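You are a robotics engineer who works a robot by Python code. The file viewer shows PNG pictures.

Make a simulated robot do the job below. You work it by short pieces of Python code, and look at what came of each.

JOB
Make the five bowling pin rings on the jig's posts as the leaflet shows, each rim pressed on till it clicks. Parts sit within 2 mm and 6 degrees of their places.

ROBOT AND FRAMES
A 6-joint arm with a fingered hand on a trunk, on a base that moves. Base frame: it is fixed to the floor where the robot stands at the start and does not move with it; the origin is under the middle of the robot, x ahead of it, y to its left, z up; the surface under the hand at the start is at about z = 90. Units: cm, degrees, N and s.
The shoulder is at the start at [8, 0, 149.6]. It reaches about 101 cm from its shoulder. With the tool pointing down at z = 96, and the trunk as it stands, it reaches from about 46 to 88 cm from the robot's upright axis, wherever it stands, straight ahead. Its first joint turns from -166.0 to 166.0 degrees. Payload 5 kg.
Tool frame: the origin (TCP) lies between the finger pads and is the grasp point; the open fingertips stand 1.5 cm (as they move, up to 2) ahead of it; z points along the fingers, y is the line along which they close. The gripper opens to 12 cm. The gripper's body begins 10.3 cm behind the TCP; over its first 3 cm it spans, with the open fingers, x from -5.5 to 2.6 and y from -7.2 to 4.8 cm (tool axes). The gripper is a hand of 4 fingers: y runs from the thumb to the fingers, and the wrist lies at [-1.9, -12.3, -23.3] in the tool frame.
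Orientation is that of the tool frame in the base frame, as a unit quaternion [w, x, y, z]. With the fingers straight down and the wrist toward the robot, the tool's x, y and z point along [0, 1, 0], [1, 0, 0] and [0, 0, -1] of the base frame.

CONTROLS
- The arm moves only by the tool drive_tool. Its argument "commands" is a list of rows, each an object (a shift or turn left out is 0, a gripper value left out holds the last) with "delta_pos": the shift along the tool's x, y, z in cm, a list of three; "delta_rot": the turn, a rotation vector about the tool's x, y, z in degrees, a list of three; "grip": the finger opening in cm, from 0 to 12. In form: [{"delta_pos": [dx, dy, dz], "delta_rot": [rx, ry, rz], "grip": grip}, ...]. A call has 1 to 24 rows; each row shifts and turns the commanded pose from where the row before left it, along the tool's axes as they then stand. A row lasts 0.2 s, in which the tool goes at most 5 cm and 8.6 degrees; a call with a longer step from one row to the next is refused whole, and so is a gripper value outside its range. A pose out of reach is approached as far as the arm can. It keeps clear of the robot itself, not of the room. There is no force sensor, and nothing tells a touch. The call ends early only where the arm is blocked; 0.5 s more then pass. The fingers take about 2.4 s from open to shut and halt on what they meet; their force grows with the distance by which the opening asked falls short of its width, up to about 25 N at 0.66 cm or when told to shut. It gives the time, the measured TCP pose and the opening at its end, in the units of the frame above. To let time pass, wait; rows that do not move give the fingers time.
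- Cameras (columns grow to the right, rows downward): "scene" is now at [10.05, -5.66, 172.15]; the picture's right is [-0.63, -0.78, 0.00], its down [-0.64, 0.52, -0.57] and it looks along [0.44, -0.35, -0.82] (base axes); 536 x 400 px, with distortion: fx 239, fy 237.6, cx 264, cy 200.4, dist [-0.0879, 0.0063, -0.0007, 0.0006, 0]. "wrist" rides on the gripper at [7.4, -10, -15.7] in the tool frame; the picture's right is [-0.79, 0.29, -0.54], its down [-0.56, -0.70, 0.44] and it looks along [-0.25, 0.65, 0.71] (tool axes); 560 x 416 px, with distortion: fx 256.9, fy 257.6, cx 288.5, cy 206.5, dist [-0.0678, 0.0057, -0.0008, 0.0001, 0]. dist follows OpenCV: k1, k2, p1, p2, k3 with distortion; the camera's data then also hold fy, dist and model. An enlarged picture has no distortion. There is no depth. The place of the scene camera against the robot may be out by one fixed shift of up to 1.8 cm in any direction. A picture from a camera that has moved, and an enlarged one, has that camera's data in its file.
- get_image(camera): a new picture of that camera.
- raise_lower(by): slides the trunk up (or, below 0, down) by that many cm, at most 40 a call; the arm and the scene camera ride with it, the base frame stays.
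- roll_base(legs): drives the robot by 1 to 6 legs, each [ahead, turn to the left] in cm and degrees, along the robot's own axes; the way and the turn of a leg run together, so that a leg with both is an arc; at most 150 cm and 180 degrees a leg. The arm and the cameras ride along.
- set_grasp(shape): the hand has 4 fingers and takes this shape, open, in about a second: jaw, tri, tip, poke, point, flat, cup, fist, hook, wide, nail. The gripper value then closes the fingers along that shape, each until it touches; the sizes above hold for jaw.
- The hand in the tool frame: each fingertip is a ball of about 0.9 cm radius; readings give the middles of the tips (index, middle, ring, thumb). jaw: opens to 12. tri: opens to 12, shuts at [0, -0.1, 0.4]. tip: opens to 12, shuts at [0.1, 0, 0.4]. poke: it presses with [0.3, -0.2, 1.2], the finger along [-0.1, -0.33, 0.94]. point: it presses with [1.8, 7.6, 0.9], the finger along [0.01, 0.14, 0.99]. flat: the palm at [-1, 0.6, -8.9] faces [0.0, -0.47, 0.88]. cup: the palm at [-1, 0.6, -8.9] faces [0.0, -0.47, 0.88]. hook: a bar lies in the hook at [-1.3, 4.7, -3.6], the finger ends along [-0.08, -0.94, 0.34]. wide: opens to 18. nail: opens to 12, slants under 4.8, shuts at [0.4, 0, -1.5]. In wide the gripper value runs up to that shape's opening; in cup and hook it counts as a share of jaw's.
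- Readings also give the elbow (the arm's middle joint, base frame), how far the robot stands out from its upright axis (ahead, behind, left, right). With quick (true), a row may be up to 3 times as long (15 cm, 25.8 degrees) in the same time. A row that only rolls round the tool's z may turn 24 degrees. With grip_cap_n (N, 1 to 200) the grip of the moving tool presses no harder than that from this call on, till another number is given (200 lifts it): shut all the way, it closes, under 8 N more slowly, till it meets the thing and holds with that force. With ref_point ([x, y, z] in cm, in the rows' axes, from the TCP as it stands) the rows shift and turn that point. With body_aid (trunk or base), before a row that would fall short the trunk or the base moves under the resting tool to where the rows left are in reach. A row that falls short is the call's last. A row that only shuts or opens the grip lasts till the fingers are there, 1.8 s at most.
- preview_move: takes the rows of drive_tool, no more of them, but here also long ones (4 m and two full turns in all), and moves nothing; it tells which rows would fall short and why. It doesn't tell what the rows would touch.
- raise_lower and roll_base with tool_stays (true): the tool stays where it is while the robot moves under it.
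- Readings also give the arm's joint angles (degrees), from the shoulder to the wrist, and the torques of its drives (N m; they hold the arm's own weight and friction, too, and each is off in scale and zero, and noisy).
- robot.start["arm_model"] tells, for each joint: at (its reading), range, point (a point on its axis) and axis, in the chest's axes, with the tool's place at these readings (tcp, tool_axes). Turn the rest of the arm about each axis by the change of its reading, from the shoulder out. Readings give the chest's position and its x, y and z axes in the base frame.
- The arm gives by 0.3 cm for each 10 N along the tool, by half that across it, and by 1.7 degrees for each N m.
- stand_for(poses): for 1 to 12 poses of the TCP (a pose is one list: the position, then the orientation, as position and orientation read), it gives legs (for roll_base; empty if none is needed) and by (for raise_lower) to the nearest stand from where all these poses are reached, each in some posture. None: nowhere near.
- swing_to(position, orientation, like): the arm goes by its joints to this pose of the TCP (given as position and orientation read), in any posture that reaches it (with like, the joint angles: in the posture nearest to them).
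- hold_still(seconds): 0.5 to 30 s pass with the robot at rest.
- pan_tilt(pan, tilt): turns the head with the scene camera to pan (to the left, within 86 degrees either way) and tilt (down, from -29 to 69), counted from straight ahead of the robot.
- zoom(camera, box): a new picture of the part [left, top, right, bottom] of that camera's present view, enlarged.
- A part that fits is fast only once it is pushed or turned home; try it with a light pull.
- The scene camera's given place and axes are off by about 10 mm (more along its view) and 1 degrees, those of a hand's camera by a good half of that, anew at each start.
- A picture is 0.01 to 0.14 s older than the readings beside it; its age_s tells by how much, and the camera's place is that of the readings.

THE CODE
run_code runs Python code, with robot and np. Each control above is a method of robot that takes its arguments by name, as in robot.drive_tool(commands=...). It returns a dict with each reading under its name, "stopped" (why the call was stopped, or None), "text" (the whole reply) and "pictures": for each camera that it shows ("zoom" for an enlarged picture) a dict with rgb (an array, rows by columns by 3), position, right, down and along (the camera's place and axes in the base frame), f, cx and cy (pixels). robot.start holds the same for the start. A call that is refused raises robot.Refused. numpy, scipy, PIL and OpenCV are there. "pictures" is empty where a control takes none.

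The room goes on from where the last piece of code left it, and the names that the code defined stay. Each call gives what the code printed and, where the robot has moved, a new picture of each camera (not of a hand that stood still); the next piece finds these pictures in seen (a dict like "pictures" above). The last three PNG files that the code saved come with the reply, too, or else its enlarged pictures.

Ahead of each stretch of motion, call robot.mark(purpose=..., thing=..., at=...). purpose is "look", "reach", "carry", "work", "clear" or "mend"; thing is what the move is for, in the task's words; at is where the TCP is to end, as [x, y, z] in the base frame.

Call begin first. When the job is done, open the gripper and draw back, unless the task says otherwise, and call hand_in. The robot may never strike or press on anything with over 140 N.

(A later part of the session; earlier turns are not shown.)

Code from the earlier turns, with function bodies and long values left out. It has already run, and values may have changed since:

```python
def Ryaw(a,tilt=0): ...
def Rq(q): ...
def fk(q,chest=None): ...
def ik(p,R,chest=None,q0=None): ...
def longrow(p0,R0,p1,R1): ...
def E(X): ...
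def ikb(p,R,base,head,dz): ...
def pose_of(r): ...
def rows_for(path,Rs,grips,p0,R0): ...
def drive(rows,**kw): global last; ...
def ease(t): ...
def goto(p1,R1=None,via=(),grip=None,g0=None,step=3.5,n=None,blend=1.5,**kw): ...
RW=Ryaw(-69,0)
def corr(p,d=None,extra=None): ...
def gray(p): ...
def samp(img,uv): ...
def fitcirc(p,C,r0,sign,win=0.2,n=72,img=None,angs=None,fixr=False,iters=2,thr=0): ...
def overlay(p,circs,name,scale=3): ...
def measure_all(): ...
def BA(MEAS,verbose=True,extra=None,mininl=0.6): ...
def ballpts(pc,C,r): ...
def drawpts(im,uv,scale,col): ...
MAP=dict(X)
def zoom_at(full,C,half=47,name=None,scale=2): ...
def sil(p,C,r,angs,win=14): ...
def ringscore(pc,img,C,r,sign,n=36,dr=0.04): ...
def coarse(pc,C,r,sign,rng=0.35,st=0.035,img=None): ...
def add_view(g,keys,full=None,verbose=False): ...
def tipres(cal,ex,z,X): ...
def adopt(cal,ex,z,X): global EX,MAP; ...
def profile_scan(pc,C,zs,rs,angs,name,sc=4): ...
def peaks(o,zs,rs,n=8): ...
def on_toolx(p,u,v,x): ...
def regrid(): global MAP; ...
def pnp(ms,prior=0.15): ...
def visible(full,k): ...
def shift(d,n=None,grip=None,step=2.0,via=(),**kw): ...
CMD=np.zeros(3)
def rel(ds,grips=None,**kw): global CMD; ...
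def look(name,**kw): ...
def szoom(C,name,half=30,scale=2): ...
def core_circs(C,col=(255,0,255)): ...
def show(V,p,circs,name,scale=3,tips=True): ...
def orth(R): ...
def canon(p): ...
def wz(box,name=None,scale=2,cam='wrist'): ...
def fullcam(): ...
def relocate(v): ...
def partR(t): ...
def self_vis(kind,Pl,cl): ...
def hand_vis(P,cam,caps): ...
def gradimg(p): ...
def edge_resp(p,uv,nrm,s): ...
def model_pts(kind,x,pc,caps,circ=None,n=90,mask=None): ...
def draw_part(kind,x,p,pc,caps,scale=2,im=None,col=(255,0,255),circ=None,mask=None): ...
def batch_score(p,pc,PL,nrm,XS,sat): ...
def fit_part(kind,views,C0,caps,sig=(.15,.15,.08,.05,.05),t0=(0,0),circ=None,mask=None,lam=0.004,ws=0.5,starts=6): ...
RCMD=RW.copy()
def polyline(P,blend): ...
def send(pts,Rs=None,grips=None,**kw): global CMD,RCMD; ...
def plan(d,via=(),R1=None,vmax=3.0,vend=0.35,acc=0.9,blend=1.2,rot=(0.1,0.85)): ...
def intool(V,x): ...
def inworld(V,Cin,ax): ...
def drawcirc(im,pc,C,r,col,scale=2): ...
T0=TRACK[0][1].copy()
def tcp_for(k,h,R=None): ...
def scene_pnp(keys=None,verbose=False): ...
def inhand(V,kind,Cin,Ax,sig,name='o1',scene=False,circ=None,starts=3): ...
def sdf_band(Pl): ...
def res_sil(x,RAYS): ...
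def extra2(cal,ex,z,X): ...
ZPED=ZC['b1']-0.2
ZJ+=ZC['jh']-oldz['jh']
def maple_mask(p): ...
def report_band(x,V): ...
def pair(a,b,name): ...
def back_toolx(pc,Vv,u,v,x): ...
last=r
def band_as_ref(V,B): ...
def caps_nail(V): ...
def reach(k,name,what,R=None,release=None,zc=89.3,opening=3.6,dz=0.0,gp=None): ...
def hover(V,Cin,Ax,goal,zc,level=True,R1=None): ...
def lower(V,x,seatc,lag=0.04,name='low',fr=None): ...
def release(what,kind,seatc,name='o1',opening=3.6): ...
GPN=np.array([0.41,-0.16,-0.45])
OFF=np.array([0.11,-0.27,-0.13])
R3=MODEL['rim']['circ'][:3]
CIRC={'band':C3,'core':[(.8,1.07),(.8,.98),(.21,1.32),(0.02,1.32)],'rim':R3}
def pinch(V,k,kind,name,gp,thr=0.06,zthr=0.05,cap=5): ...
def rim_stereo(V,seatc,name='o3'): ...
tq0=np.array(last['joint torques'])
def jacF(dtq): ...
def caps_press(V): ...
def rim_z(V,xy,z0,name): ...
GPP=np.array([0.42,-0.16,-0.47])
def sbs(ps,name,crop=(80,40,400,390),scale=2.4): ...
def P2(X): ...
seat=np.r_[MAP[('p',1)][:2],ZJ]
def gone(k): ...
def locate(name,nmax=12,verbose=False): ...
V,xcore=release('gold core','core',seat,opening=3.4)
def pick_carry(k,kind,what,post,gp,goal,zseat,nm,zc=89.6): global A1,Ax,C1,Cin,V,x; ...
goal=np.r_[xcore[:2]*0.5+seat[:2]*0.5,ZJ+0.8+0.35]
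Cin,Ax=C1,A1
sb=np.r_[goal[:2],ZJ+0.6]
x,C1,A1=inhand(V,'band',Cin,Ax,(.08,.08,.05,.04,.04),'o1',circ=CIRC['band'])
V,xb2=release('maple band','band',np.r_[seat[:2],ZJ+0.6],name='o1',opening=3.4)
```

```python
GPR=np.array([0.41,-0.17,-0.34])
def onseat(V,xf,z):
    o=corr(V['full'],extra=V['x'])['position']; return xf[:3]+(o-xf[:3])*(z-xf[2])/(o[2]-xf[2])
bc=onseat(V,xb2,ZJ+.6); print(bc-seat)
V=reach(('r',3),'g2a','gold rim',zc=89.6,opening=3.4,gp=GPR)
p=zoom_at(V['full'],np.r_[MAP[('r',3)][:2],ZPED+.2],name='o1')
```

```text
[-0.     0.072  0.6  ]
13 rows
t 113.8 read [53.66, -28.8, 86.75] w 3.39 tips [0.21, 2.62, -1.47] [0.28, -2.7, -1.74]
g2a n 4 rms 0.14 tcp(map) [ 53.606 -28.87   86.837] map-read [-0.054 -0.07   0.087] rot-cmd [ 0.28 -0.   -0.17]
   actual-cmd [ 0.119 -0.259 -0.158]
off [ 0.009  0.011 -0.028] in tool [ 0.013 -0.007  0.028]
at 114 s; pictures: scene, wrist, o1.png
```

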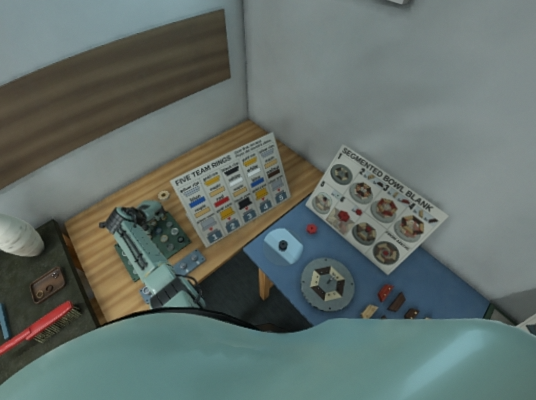

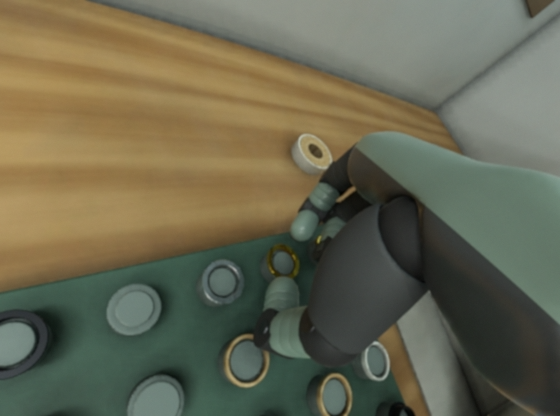

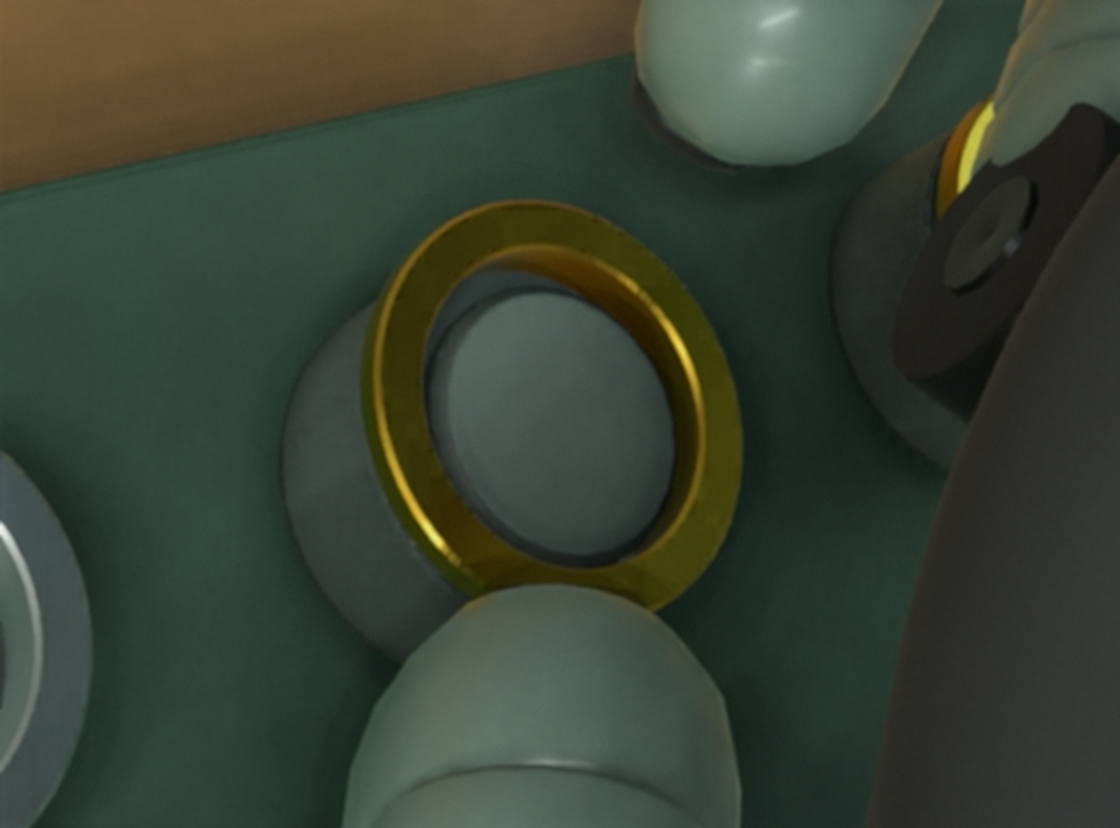

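```python
def pinch(V,k,kind,name,gp,thr=0.07,zthr=0.05,cap=5):
    Cc=np.r_[MAP[k][:2],ZPED]
    pw=zoom_at(V['full'],Cc); x0,info=fit_part(kind,[(pw,corr(pw,extra=V['x']))],Cc,caps_nail(V),sig=(.07,.07,.004,.004,.004),starts=2,circ=CIRC[kind])
    print('lies on peg at',x0[:3]-Cc,info['score']); Cp=np.r_[x0[:2],ZPED] if np.linalg.norm(x0[:2]-Cc[:2])<0.18 else Cc
    tgt=Cp-V['R']@gp; d=tgt-V['tcp']; dt=V['R'].T@d
    if abs(dt[0])<thr*1.3 and abs(dt[1])<thr*1.6 and abs(d[2])<zthr: print('no correction',dt); send([CMD,CMD],grips=[0,None],grip_cap_n=cap)
    else: print('correct',d); send([CMD+d*[.8,.8,1]]*4,grips=[None,None,0,None],grip_cap_n=cap)
    V=look(name); Cin,Ax=intool(V,np.r_[Cp,0,0]); print('nominal in tool',Cin)
    x,C1,A1=inhand(V,kind,Cin,Ax,(.1,.1,.05,.04,.04),'o1',circ=CIRC[kind]); print('free fit: moved on peg',x[:3]-Cc)
    V['free']=x
    xg,info=fit_part(kind,V['vv'],np.r_[x[:2],ZPED],caps_nail(V),sig=(.06,.06,.004,.004,.004),starts=2,circ=CIRC[kind]); Cin,Ax=intool(V,xg); print('level fit',xg[:3]-Cc,'in tool',Cin,info)
    return V,Cin,Ax
goal=np.r_[seat[:2]+[0,0.035],ZJ+1.0+0.35]
pick_carry(('r',3),'rim','gold rim',2,GPR,goal,ZJ+.8,'g2',zc=89.7)
```

```text
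lies on peg at [ 0.085  0.055 -0.   ] 0.828
no correction [ 0.087 -0.017 -0.026]
t 115.5 read [53.66, -28.78, 86.79] w 1.75 tips [0.42, 1.72, -1.43] [0.34, -2.07, -1.62]
g2b n 4 rms 0.09 tcp(map) [ 53.606 -28.852  86.864] map-read [-0.054 -0.072  0.074] rot-cmd [ 0.26 -0.06 -0.17]
   actual-cmd [ 0.119 -0.241 -0.131]
nominal in tool [ 0.49  -0.17  -0.339]
rim at [ 54.01  -28.527  87.2  ] tilt [-0.2  0. ] in tool [ 0.493 -0.162 -0.335] {'score': 0.825, 'first': 0.825, 'alt': [], 'n': [153]}
free fit: moved on peg [ 0.091  0.049 -0.004]
level fit [ 0.092  0.053 -0.   ] in tool [ 0.496 -0.166 -0.339] {'score': 0.825, 'first': 0.825, 'alt': [], 'n': [153]}
14 rows [-17.665  18.137   1.706]
t 118.8 read [35.98, -10.65, 88.65] w 1.77 tips [0.42, 1.72, -1.43] [0.34, -2.07, -1.62]
g2c n 10 rms 0.49 tcp(map) [ 35.99  -10.625  88.651] map-read [0.01  0.025 0.001] rot-cmd [ 0.34 -0.04 -0.09]
   actual-cmd [ 0.168 -0.151 -0.05 ]
rim at [ 36.403 -10.285  88.989] tilt [-0.8  0.2] in tool [ 0.508 -0.172 -0.335] {'score': 0.821, 'first': 0.821, 'alt': [], 'n': [153]}
off goal [0.047 0.039 0.037]
at 119 s; pictures: scene, wrist, a.png, o1.png
```

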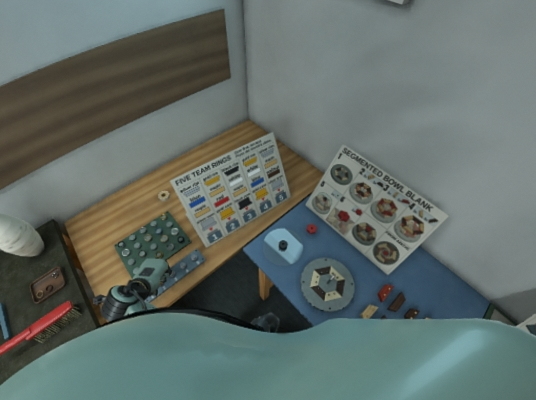

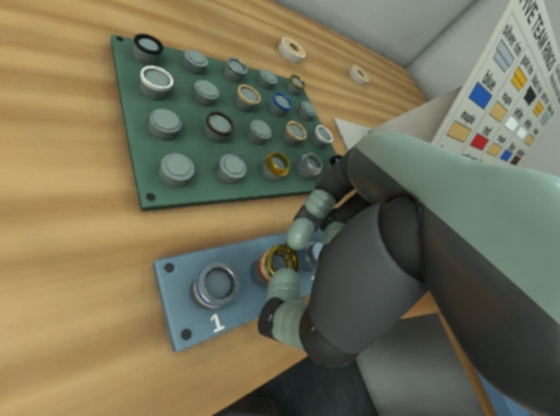

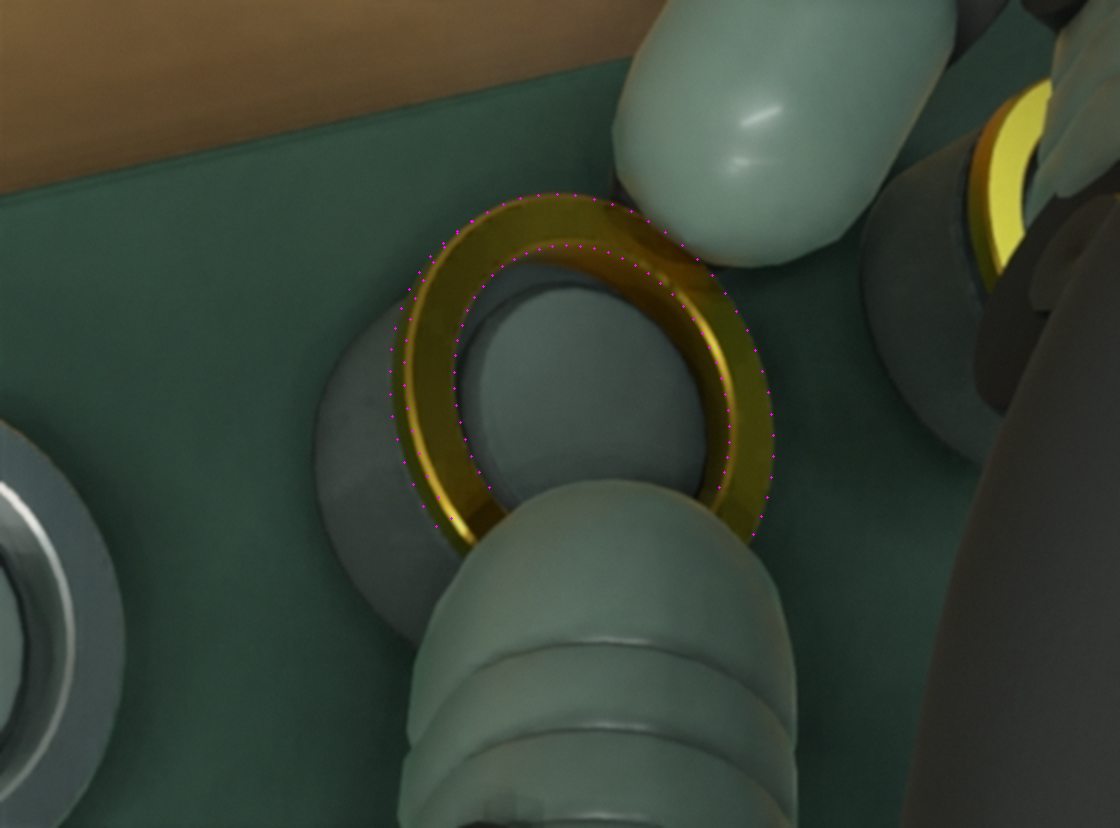

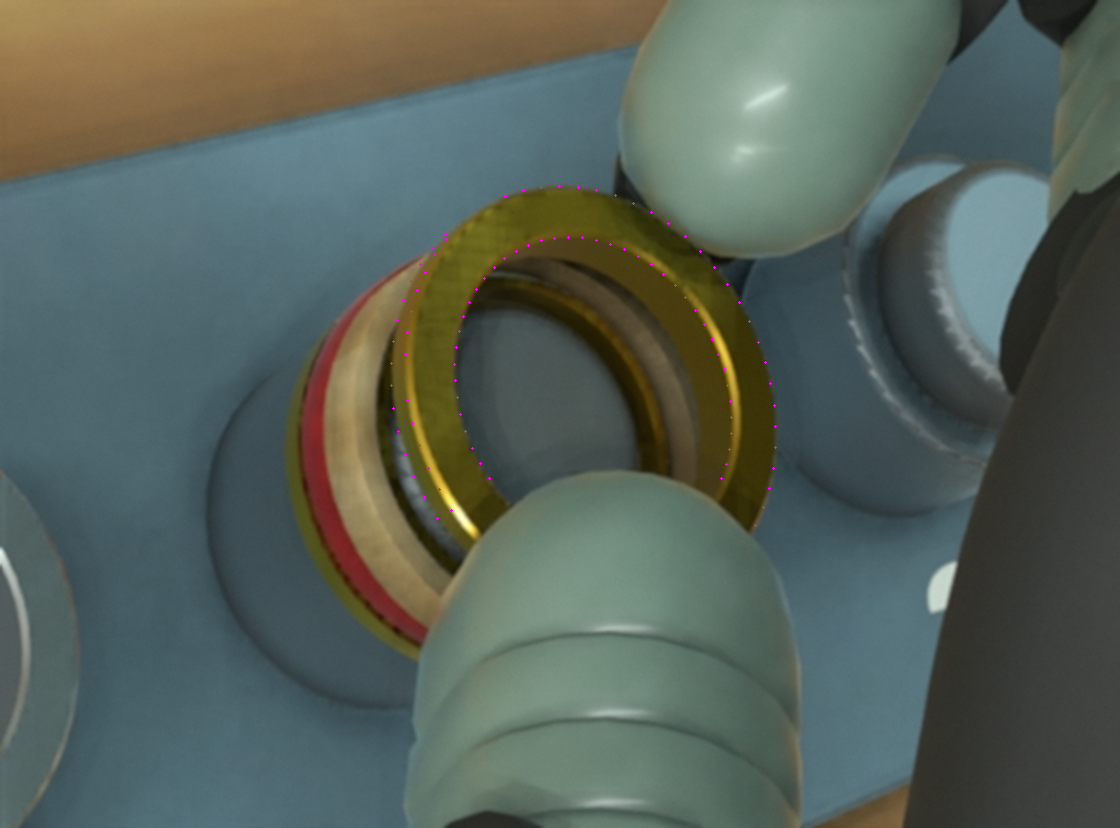

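```python
Cin,Ax=C1,A1
send([CMD+[-0.005,-0.01,-0.17],CMD+[-0.005,-0.01,-0.32]])
V=look('g2d'); x,C1,A1=inhand(V,'rim',Cin,Ax,(.08,.08,.02,.04,.04),'o1',circ=CIRC['rim']); print('off goal',x[:3]-np.r_[goal[:2],ZJ+1.0])
```

```text
t 119.4 read [35.8, -10.62, 88.5] w 1.77 tips [0.42, 1.72, -1.43] [0.34, -2.07, -1.62]
g2d n 10 rms 0.45 tcp(map) [ 35.889 -10.658  88.405] map-read [ 0.089 -0.038 -0.095] rot-cmd [ 0.37 -0.07 -0.08]
   actual-cmd [ 0.072 -0.174  0.025]
rim at [ 36.301 -10.32   88.74 ] tilt [-1. -0.] in tool [ 0.507 -0.171 -0.332] {'score': 0.828, 'first': 0.828, 'alt': [], 'n': [153]}
off goal [-0.055  0.005  0.139]
at 119 s; pictures: scene, wrist, o1.png
```

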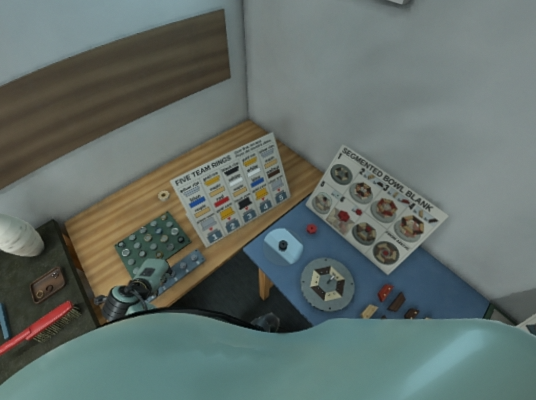

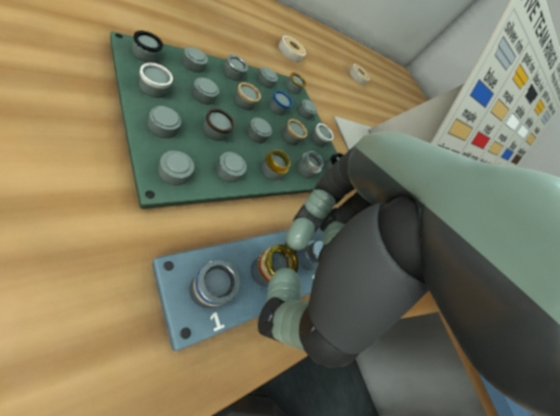

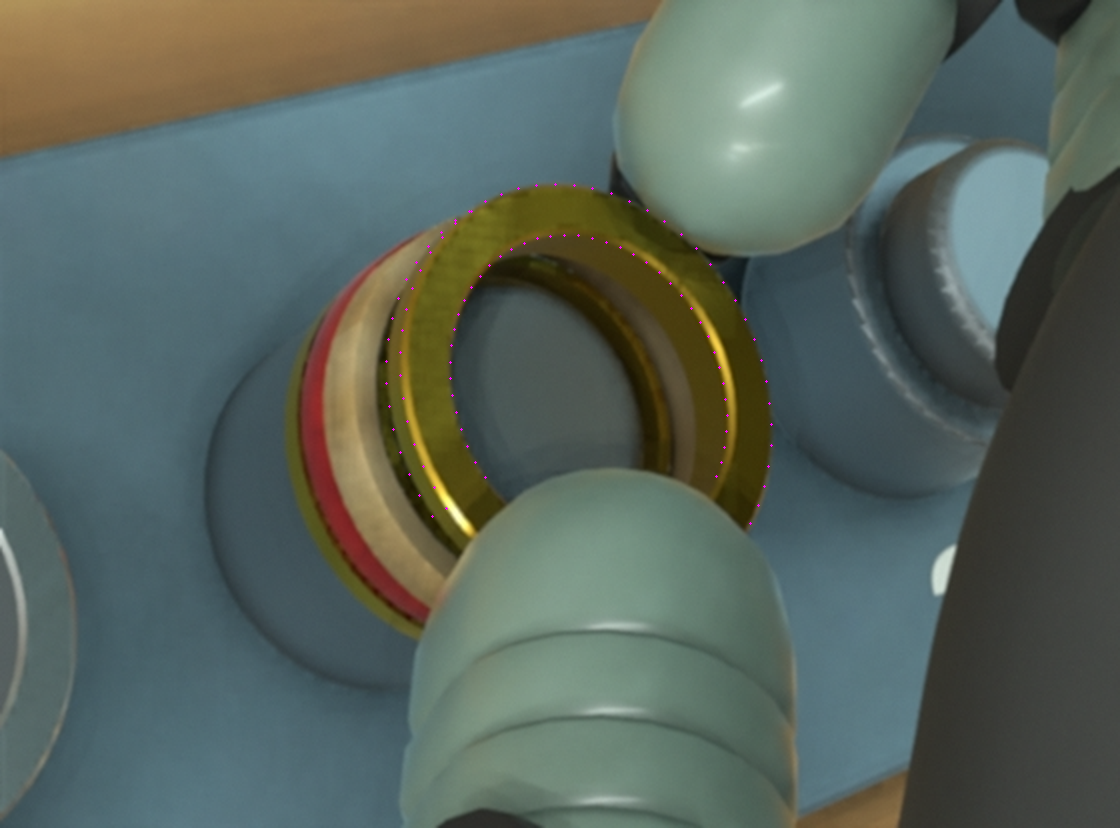

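```python
Cin,Ax=C1,A1
send([CMD+[0.045,0.015,-0.08],CMD+[0.045,0.015,-0.18],CMD+[0.045,0.015,-0.27]])
V=look('g2e'); x,C1,A1=inhand(V,'rim',Cin,Ax,(.08,.08,.03,.04,.04),'o1',circ=CIRC['rim']); print('off seat',x[:3]-np.r_[seat[:2],ZJ+.8])
```

```text
t 120.3 read [36.01, -10.72, 88.16] w 1.79 tips [0.42, 1.72, -1.43] [0.34, -2.07, -1.62]
g2e n 10 rms 0.46 tcp(map) [ 35.983 -10.703  88.142] map-read [-0.027  0.017 -0.018] rot-cmd [ 0.33 -0.06 -0.11]
   actual-cmd [ 0.121 -0.234  0.031]
rim at [ 36.404 -10.376  88.47 ] tilt [-0.5 -1. ] in tool [ 0.511 -0.157 -0.326] {'score': 0.807, 'first': 0.806, 'alt': [], 'n': [154]}
off seat [ 0.048 -0.017  0.069]
at 120 s; pictures: scene, wrist, o1.png
```

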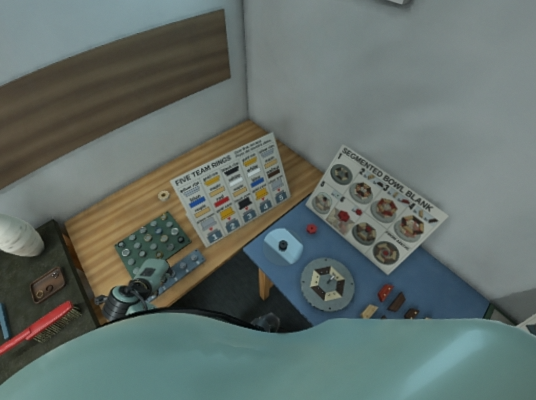

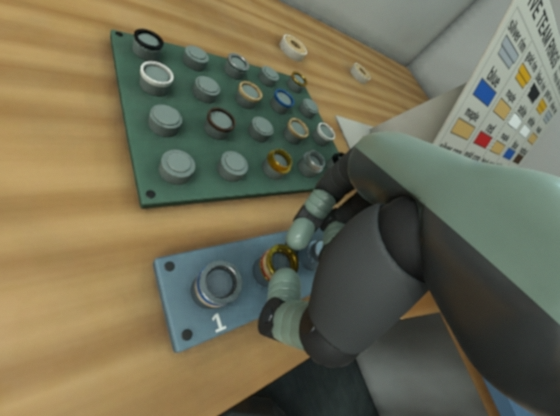

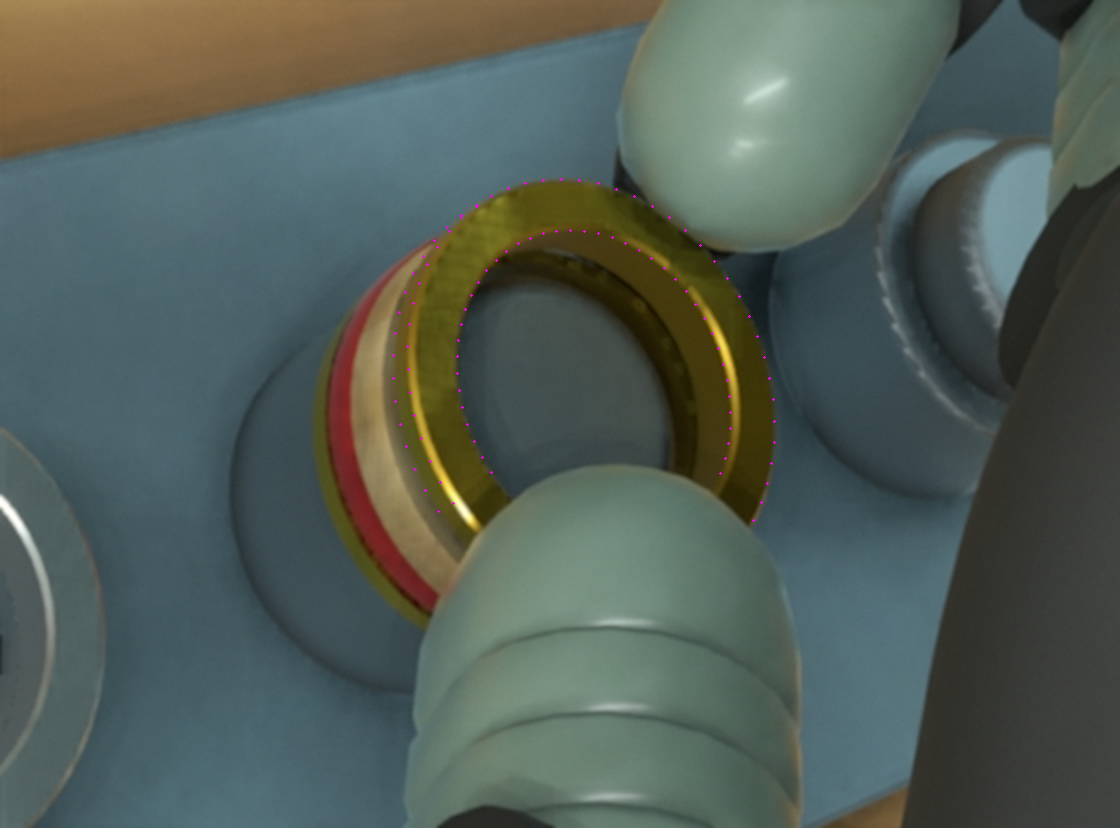

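```python
V,xr=release('gold rim','rim',np.r_[seat[:2],ZJ+0.8],name='o1',opening=3.0)
print(onseat(V,xr,ZJ+.85)-seat); print(last.keys())
```

```text
t 121.8 read [36.01, -10.71, 88.12] w 3.04 tips [0.39, 2.39, -1.47] [0.32, -2.51, -1.64]
rel n 10 rms 0.41 tcp(map) [ 35.982 -10.681  88.097] map-read [-0.028  0.029 -0.023] rot-cmd [ 0.33 -0.06 -0.09]
   actual-cmd [ 0.12  -0.212 -0.014]
gold rim off seat [ 0.025 -0.027  0.042] [-0.1 -0.3] {'score': 0.809, 'first': 0.812, 'alt': [], 'n': [177]}
[ 0.026 -0.021  0.85 ]
dict_keys(['stopped', 'text', 'time_s', 'position', 'orientation', 'width', 'shape', 'fingertips', 'joint angles', 'joint torques', 'elbow', "joints allow a turn about the tool's z of", 'trunk travel left (down, up)', 'robot x, y, heading', 'stands out', 'chest position', 'chest axes', 'head pan, tilt', 'pictures'])
at 122 s; pictures: scene, wrist, o1.png
```

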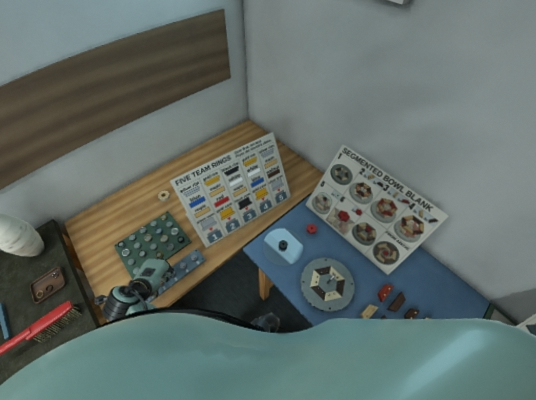

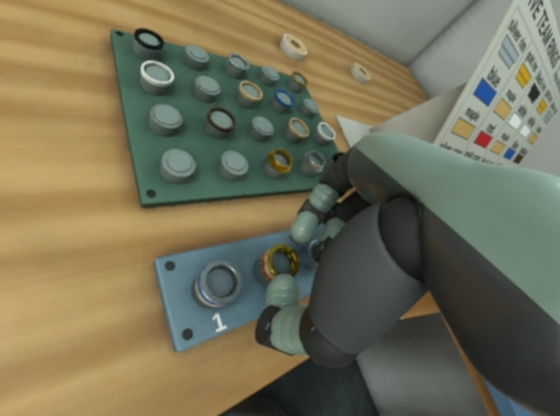

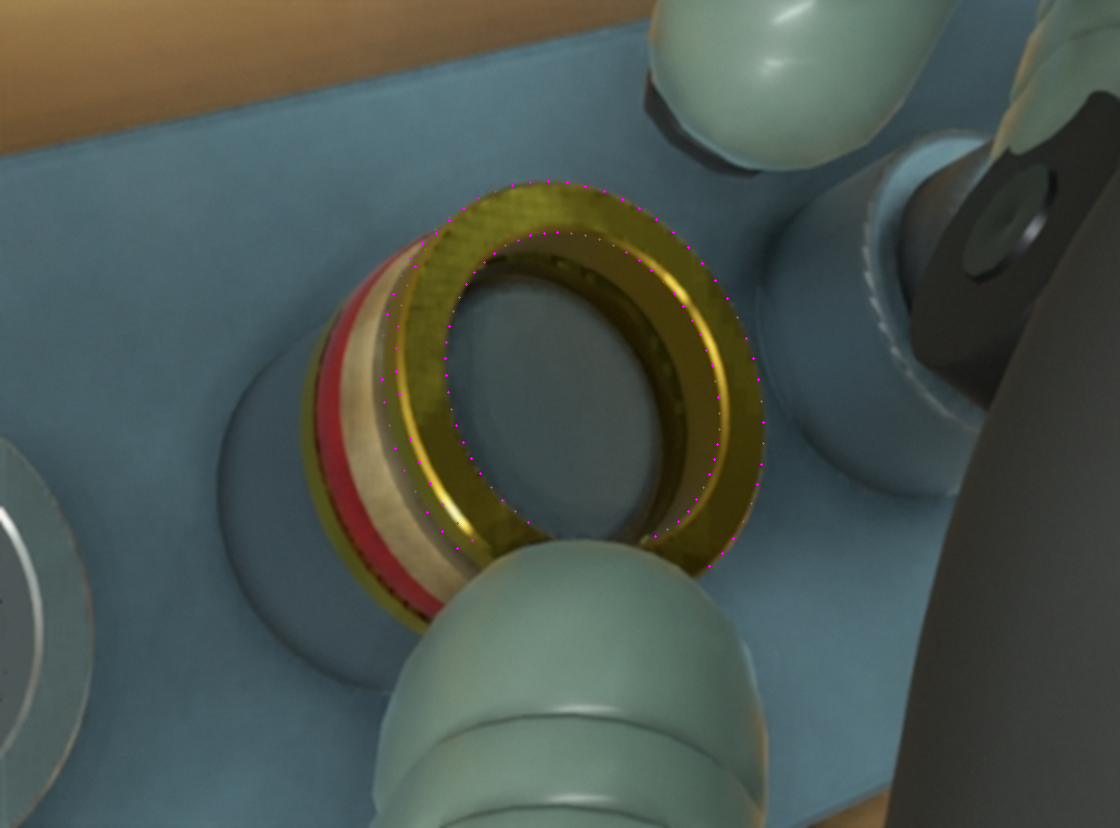

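```python
def press(V,xr,what,depth=1.0):
    global tq0
    top=np.r_[xr[:2]*.5+seat[:2]*.5,ZJ+1.245]; tc=top-V['R']@np.array([0.42,-0.03,-0.55]); d=tc-V['tcp']; lat=np.r_[d[:2],0]; c0=CMD.copy()
    robot.mark(purpose='work',thing='press the %s till it clicks'%what,at=[float(v) for v in tc-[0,0,0.05]])
    up=d[2]+0.38
    send([c0+lat*.5+[0,0,up*.6],c0+lat+[0,0,up]]+[c0+lat+[0,0,up]]*4,grips=[None,None,2.3,1.6,1.0,0.55],grip_cap_n=200)
    V1=look('pre'); tq0=np.array(last['joint torques']); ct=V1['R'].T@(top-V1['tcp']); print('rim top in tool',ct)
    d=tc-V1['tcp']; assert np.linalg.norm(d[:2])<0.2 and -0.55<d[2]<-0.1
    lat=np.r_[d[:2]*.6,0]; tot=-d[2]+depth; n=int(round(tot/0.2)); c1=CMD.copy()
    r=send([c1+lat-[0,0,tot*(i+1)/n] for i in range(n)]+[c1+lat-[0,0,tot]])
    print('stopped',r['stopped'],'force ~',jacF(np.array(last['joint torques'])-tq0))
    V2=look('pressed'); V2['c1']=c1+lat; V2['tc']=tc; print('past touch (actual)',tc[2]-V2['tcp'][2]); return V2
V=press(V,xr,'gold rim'); xq=rim_z(V,seat[:2],ZJ+.8,'o1')
```

```text
t 125.1 read [35.95, -10.6, 88.67] w 0.63 tips [0.54, 1.28, -1.58] [0.31, -1.29, -1.68]
pre n 10 rms 0.47 tcp(map) [ 35.976 -10.623  88.702] map-read [ 0.026 -0.023  0.032] rot-cmd [ 0.33 -0.06 -0.1 ]
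   actual-cmd [ 0.109 -0.288  0.013]
rim top in tool [ 0.456 -0.095 -0.142]
t 127.2 read [36.16, -10.54, 87.94] w 0.64 tips [0.6, 1.07, -1.7] [0.26, -0.9, -1.83]
stopped None force ~ 9.61513480769097
pressed n 10 rms 0.49 tcp(map) [ 36.125 -10.644  87.871] map-read [-0.035 -0.104 -0.069] rot-cmd [ 0.2  -0.52 -0.3 ]
   actual-cmd [ 0.251 -0.354  0.59 ]
past touch (actual) 0.4237433212675086
rim height over seat -0.058 [-0.017  0.005] {'score': 0.815, 'first': 0.815, 'alt': [], 'n': [76]}
at 127 s; pictures: scene, wrist, o1.png
```

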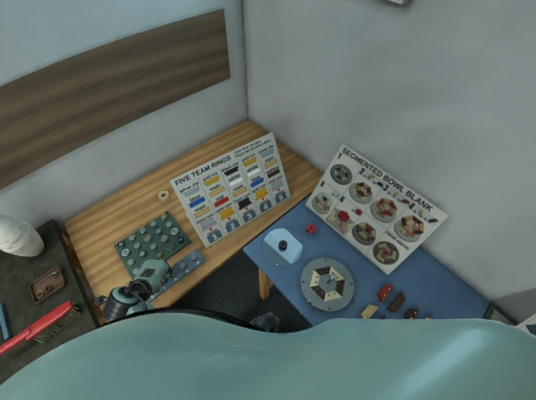

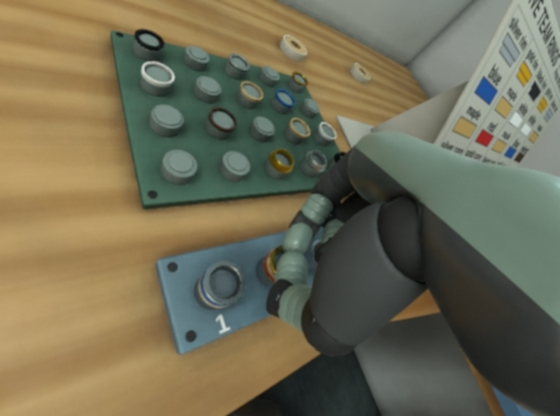

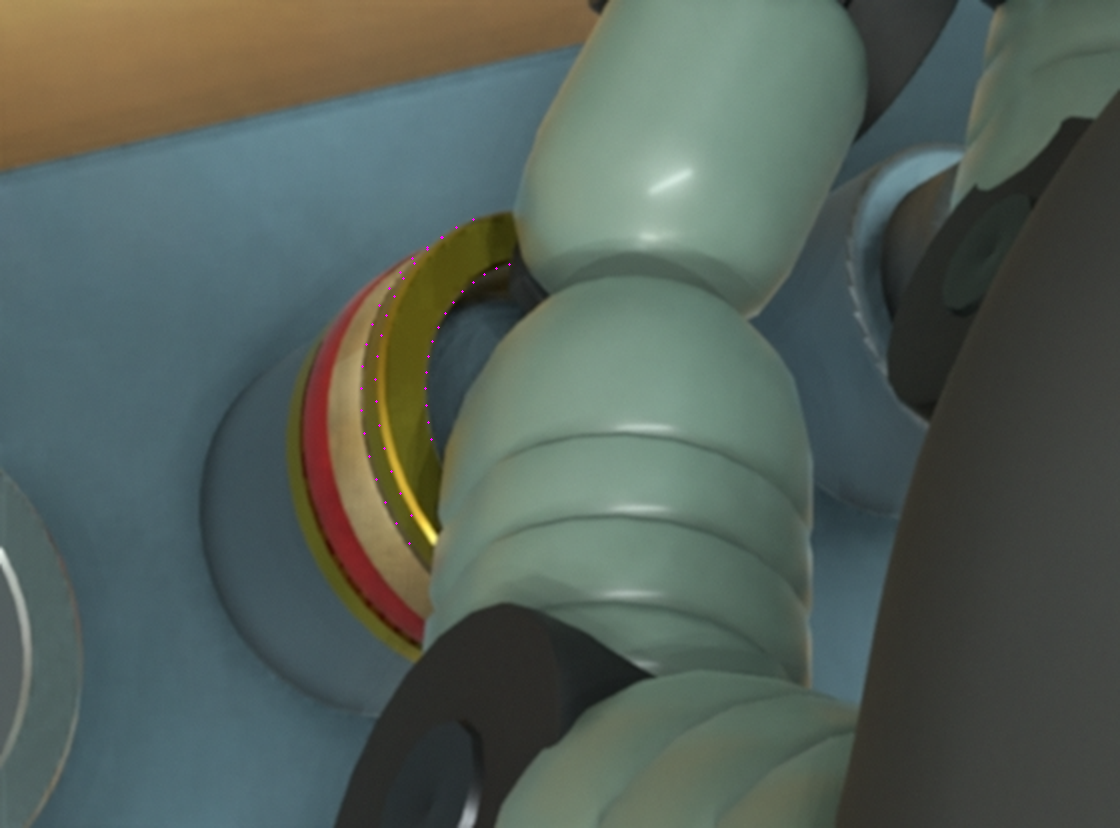

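```python
def to_pull(V,what):
    c1=V['c1']; tgt=np.r_[seat[:2],ZJ+.8]-RW@GPP; c2=tgt-T0-np.array([0.11,-0.24,-0.02]); c0=CMD.copy()
    robot.mark(purpose='work',thing='check the %s with a light pull'%what,at=[float(v) for v in tgt])
    top=np.r_[c2[:2],c1[2]]
    send([c0*.5+c1*.5,c1,c1,top,top,top*.6+c2*.4,top*.25+c2*.75,c2],grips=[None,None,1.6,2.6,3.2,None,None,None])
    V=look('pull0'); print('off',V['tcp']-tgt); V['tgt']=tgt
    p=zoom_at(V['full'],seat+[0,0,.7]); pc=corr(p,extra=V['x']); caps=caps_nail(V)
    x,info=fit_part('rim',[(p,pc)],seat+[0,0,.8],caps,sig=(.05,.05,.08,.03,.03),starts=3,circ=R3); print('rim off seat',x[:3]-seat-[0,0,.8],np.degrees(x[3:]).round(1),info)
    draw_part('rim',x,p,pc,caps,circ=R3).save('o1.png'); V['xp']=x; return V
print(GPP); V=to_pull(V,'gold rim')
```

```text
[ 0.42 -0.16 -0.47]
t 130.2 read [36.01, -10.55, 88.02] w 3.14 tips [0.34, 2.47, -1.49] [0.29, -2.58, -1.57]
pull0 n 10 rms 0.45 tcp(map) [ 35.972 -10.601  87.99 ] map-read [-0.038 -0.051 -0.03 ] rot-cmd [ 0.37 -0.06 -0.13]
   actual-cmd [ 0.061 -0.182  0.039]
off [-0.049  0.058  0.059]
rim off seat [-0.034  0.013 -0.016] [-0.3 -0.4] {'score': 0.823, 'first': 0.819, 'alt': [], 'n': [187]}
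at 130 s; pictures: scene, wrist, o1.png
```

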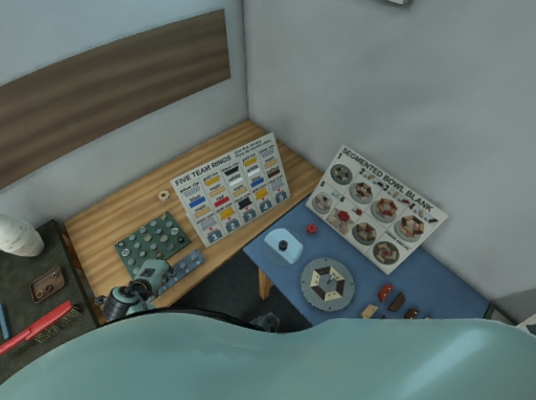

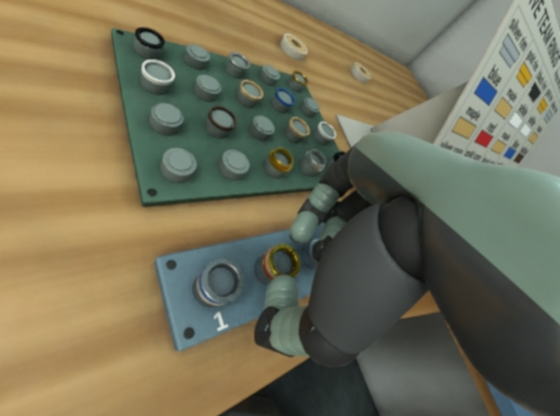

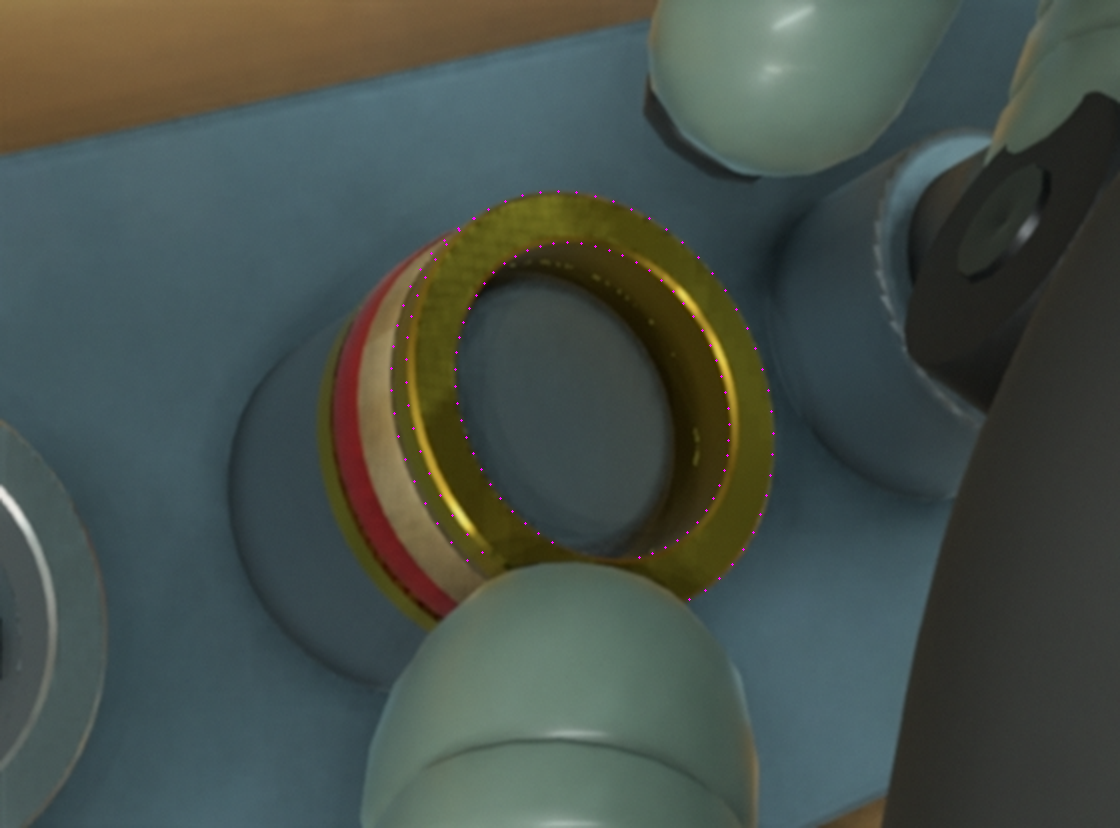

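```python
def pull(V):
    d=V['tgt']-V['tcp']; d=np.r_[d[:2]*.5,d[2]]; f0=V['full']; p0=zoom_at(f0,seat+[0,0,.7])
    send([CMD+d,CMD+d,CMD+d,CMD+d+[0,0,.17],CMD+d+[0,0,.36]],grips=[None,0,None,None,None],grip_cap_n=5)
    V1=look('pull1'); p1=zoom_at(V1['full'],seat+[0,0,.7]); pc=corr(p1,extra=V1['x']); caps=caps_nail(V1)
    x,info=fit_part('rim',[(p1,pc)],seat+[0,0,1.05],caps,sig=(.05,.05,.15,.03,.03),starts=3,circ=R3); print('rim off seat',x[:3]-seat-[0,0,.8],np.degrees(x[3:]).round(1),info)
    sbs([p0,p1],'o1.png'); V1['xp']=x; return V1
V=pull(V)
```

```text
t 132.2 read [36.06, -10.6, 88.24] w 1.78 tips [0.4, 1.65, -1.39] [0.3, -2.1, -1.64]
pull1 n 10 rms 0.37 tcp(map) [ 36.065 -10.681  88.169] map-read [ 0.005 -0.081 -0.071] rot-cmd [ 0.34 -0.05 -0.08]
   actual-cmd [ 0.129 -0.233 -0.084]
rim off seat [0.024 0.002 0.164] [-1.4  0.6] {'score': 0.811, 'first': 0.81, 'alt': [], 'n': [146]}
at 132 s; pictures: scene, wrist, o1.png
```

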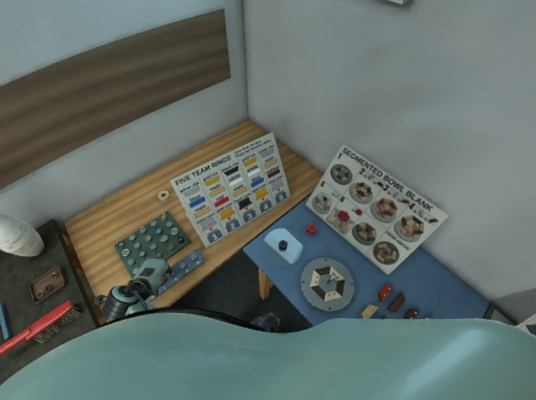

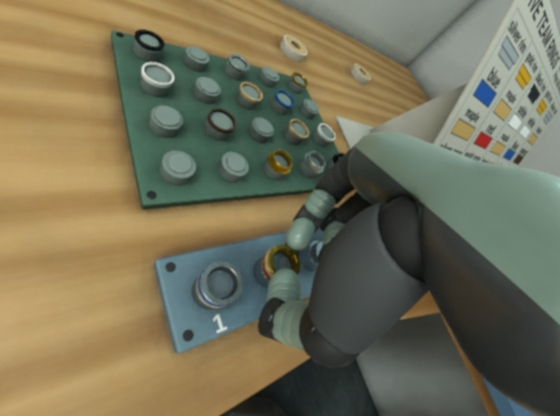

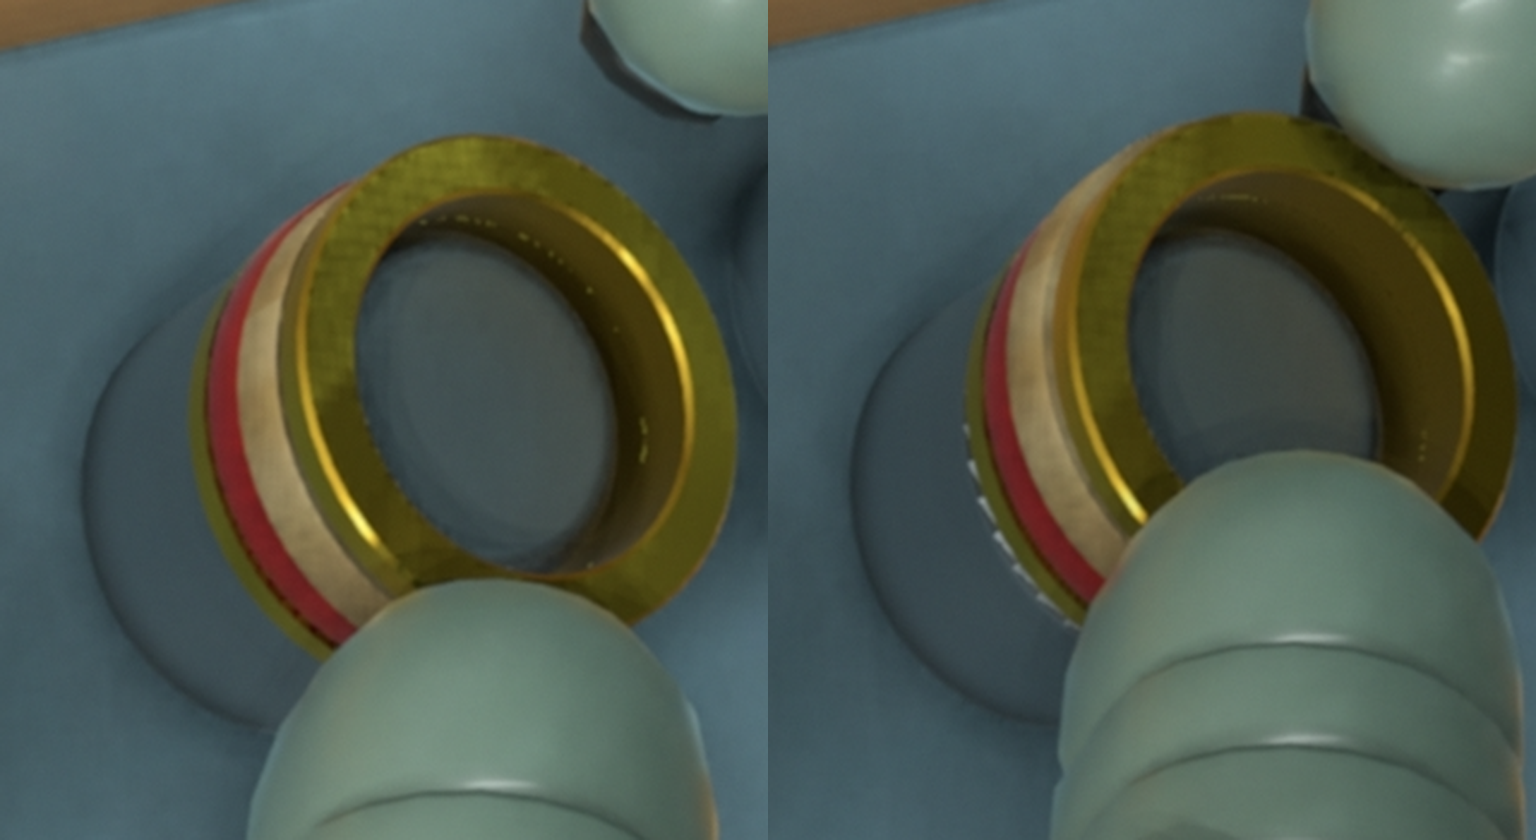

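```python
def setback(V,what,opening=3.3):
    dz=V['xp'][2]-ZJ-.8+0.02+0.10; c0=CMD.copy()
    send([c0-[0,0,dz*.5],c0-[0,0,dz]]); V1,x=release(what,'rim',seat+[0,0,.8],name='o1',opening=opening); return V1,x
V,xr=setback(V,'finished ring 2')
RT=Ryaw(-69,-10); GPT=np.array([0.41,-0.2,-0.66])+0.57*RT.T@np.array([0,0,-1.]); print(GPT)
tgt=np.r_[MAP[('c',4)][:2],ZPED]-RT@GPT; d=tgt-T0-OFF-CMD
pts,Rs=plan(d,via=[[0,0,1.1],[d[0],d[1],1.1]],R1=RT,vend=0.35,vmax=3,rot=(0.1,0.85))
print(robot.preview_move(commands=rows_for(pts,Rs,[3.3]*len(pts),CMD,RCMD))['text'][:600])
```

```text
t 132.9 read [35.98, -10.62, 88.05] w 1.78 tips [0.4, 1.65, -1.39] [0.3, -2.1, -1.64]
t 134.4 read [35.99, -10.61, 88.0] w 3.26 tips [0.27, 2.59, -1.35] [0.27, -2.75, -1.58]
rel n 10 rms 0.37 tcp(map) [ 36.065 -10.682  87.887] map-read [ 0.075 -0.072 -0.113] rot-cmd [ 0.33 -0.07 -0.09]
   actual-cmd [ 0.129 -0.234 -0.082]
finished ring 2 off seat [ 0.014  0.007 -0.035] [-0.2 -0. ] {'score': 0.806, 'first': 0.806, 'alt': [], 'n': [199]}
[ 0.509 -0.2   -0.099]
every row is in reach
fingertips at the last pose, as now bent (base frame): [[40.3, -29.9, 88.6], [38.6, -27.3, 93.0], [36.6, -27.7, 94.3], [38.5, -24.9, 88.8]]
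at 134 s; pictures: scene, wrist, o1.png
```

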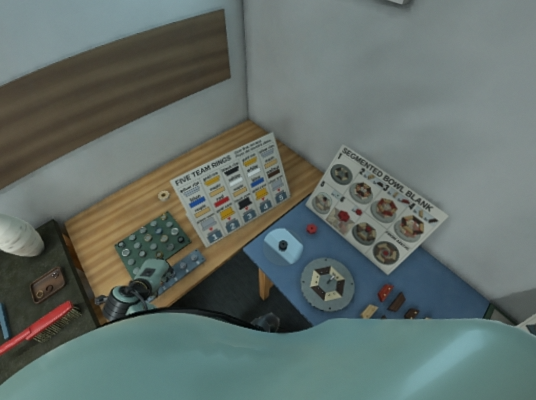

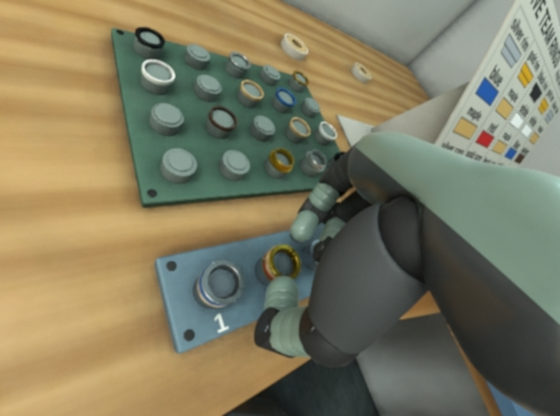

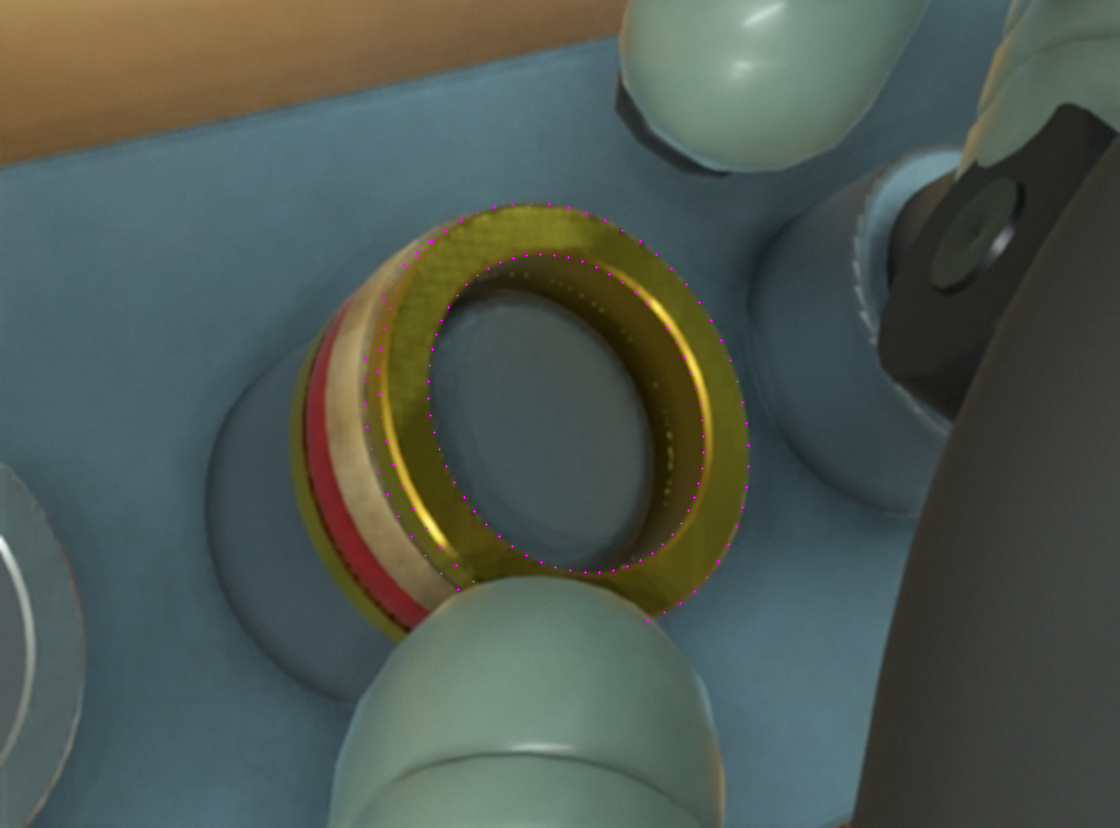

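```python
seat=np.r_[MAP[('p',2)][:2],ZJ]
V=reach(('c',4),'c3a','black core',R=RT,zc=89.8,opening=3.3,gp=GPT)
p=zoom_at(V['full'],np.r_[MAP[('c',4)][:2],ZPED+.3],name='o1')
ph=szoom(V['tcp']+[0,0,7],'a',half=60)
```

```text
11 rows
t 137.1 read [38.69, -27.65, 87.21] w 3.26 tips [0.27, 2.59, -1.35] [0.27, -2.75, -1.58]
c3a n 10 rms 2.01 tcp(map) [ 38.827 -27.562  87.168] map-read [ 0.137  0.088 -0.042] rot-cmd [ 0.32 -0.15 -0.06]
   actual-cmd [ 0.01  -0.06  -0.158]
off [-0.1    0.21  -0.028] in tool [-0.013 -0.232  0.031]
at 137 s; pictures: scene, wrist, o1.png, a.png
```

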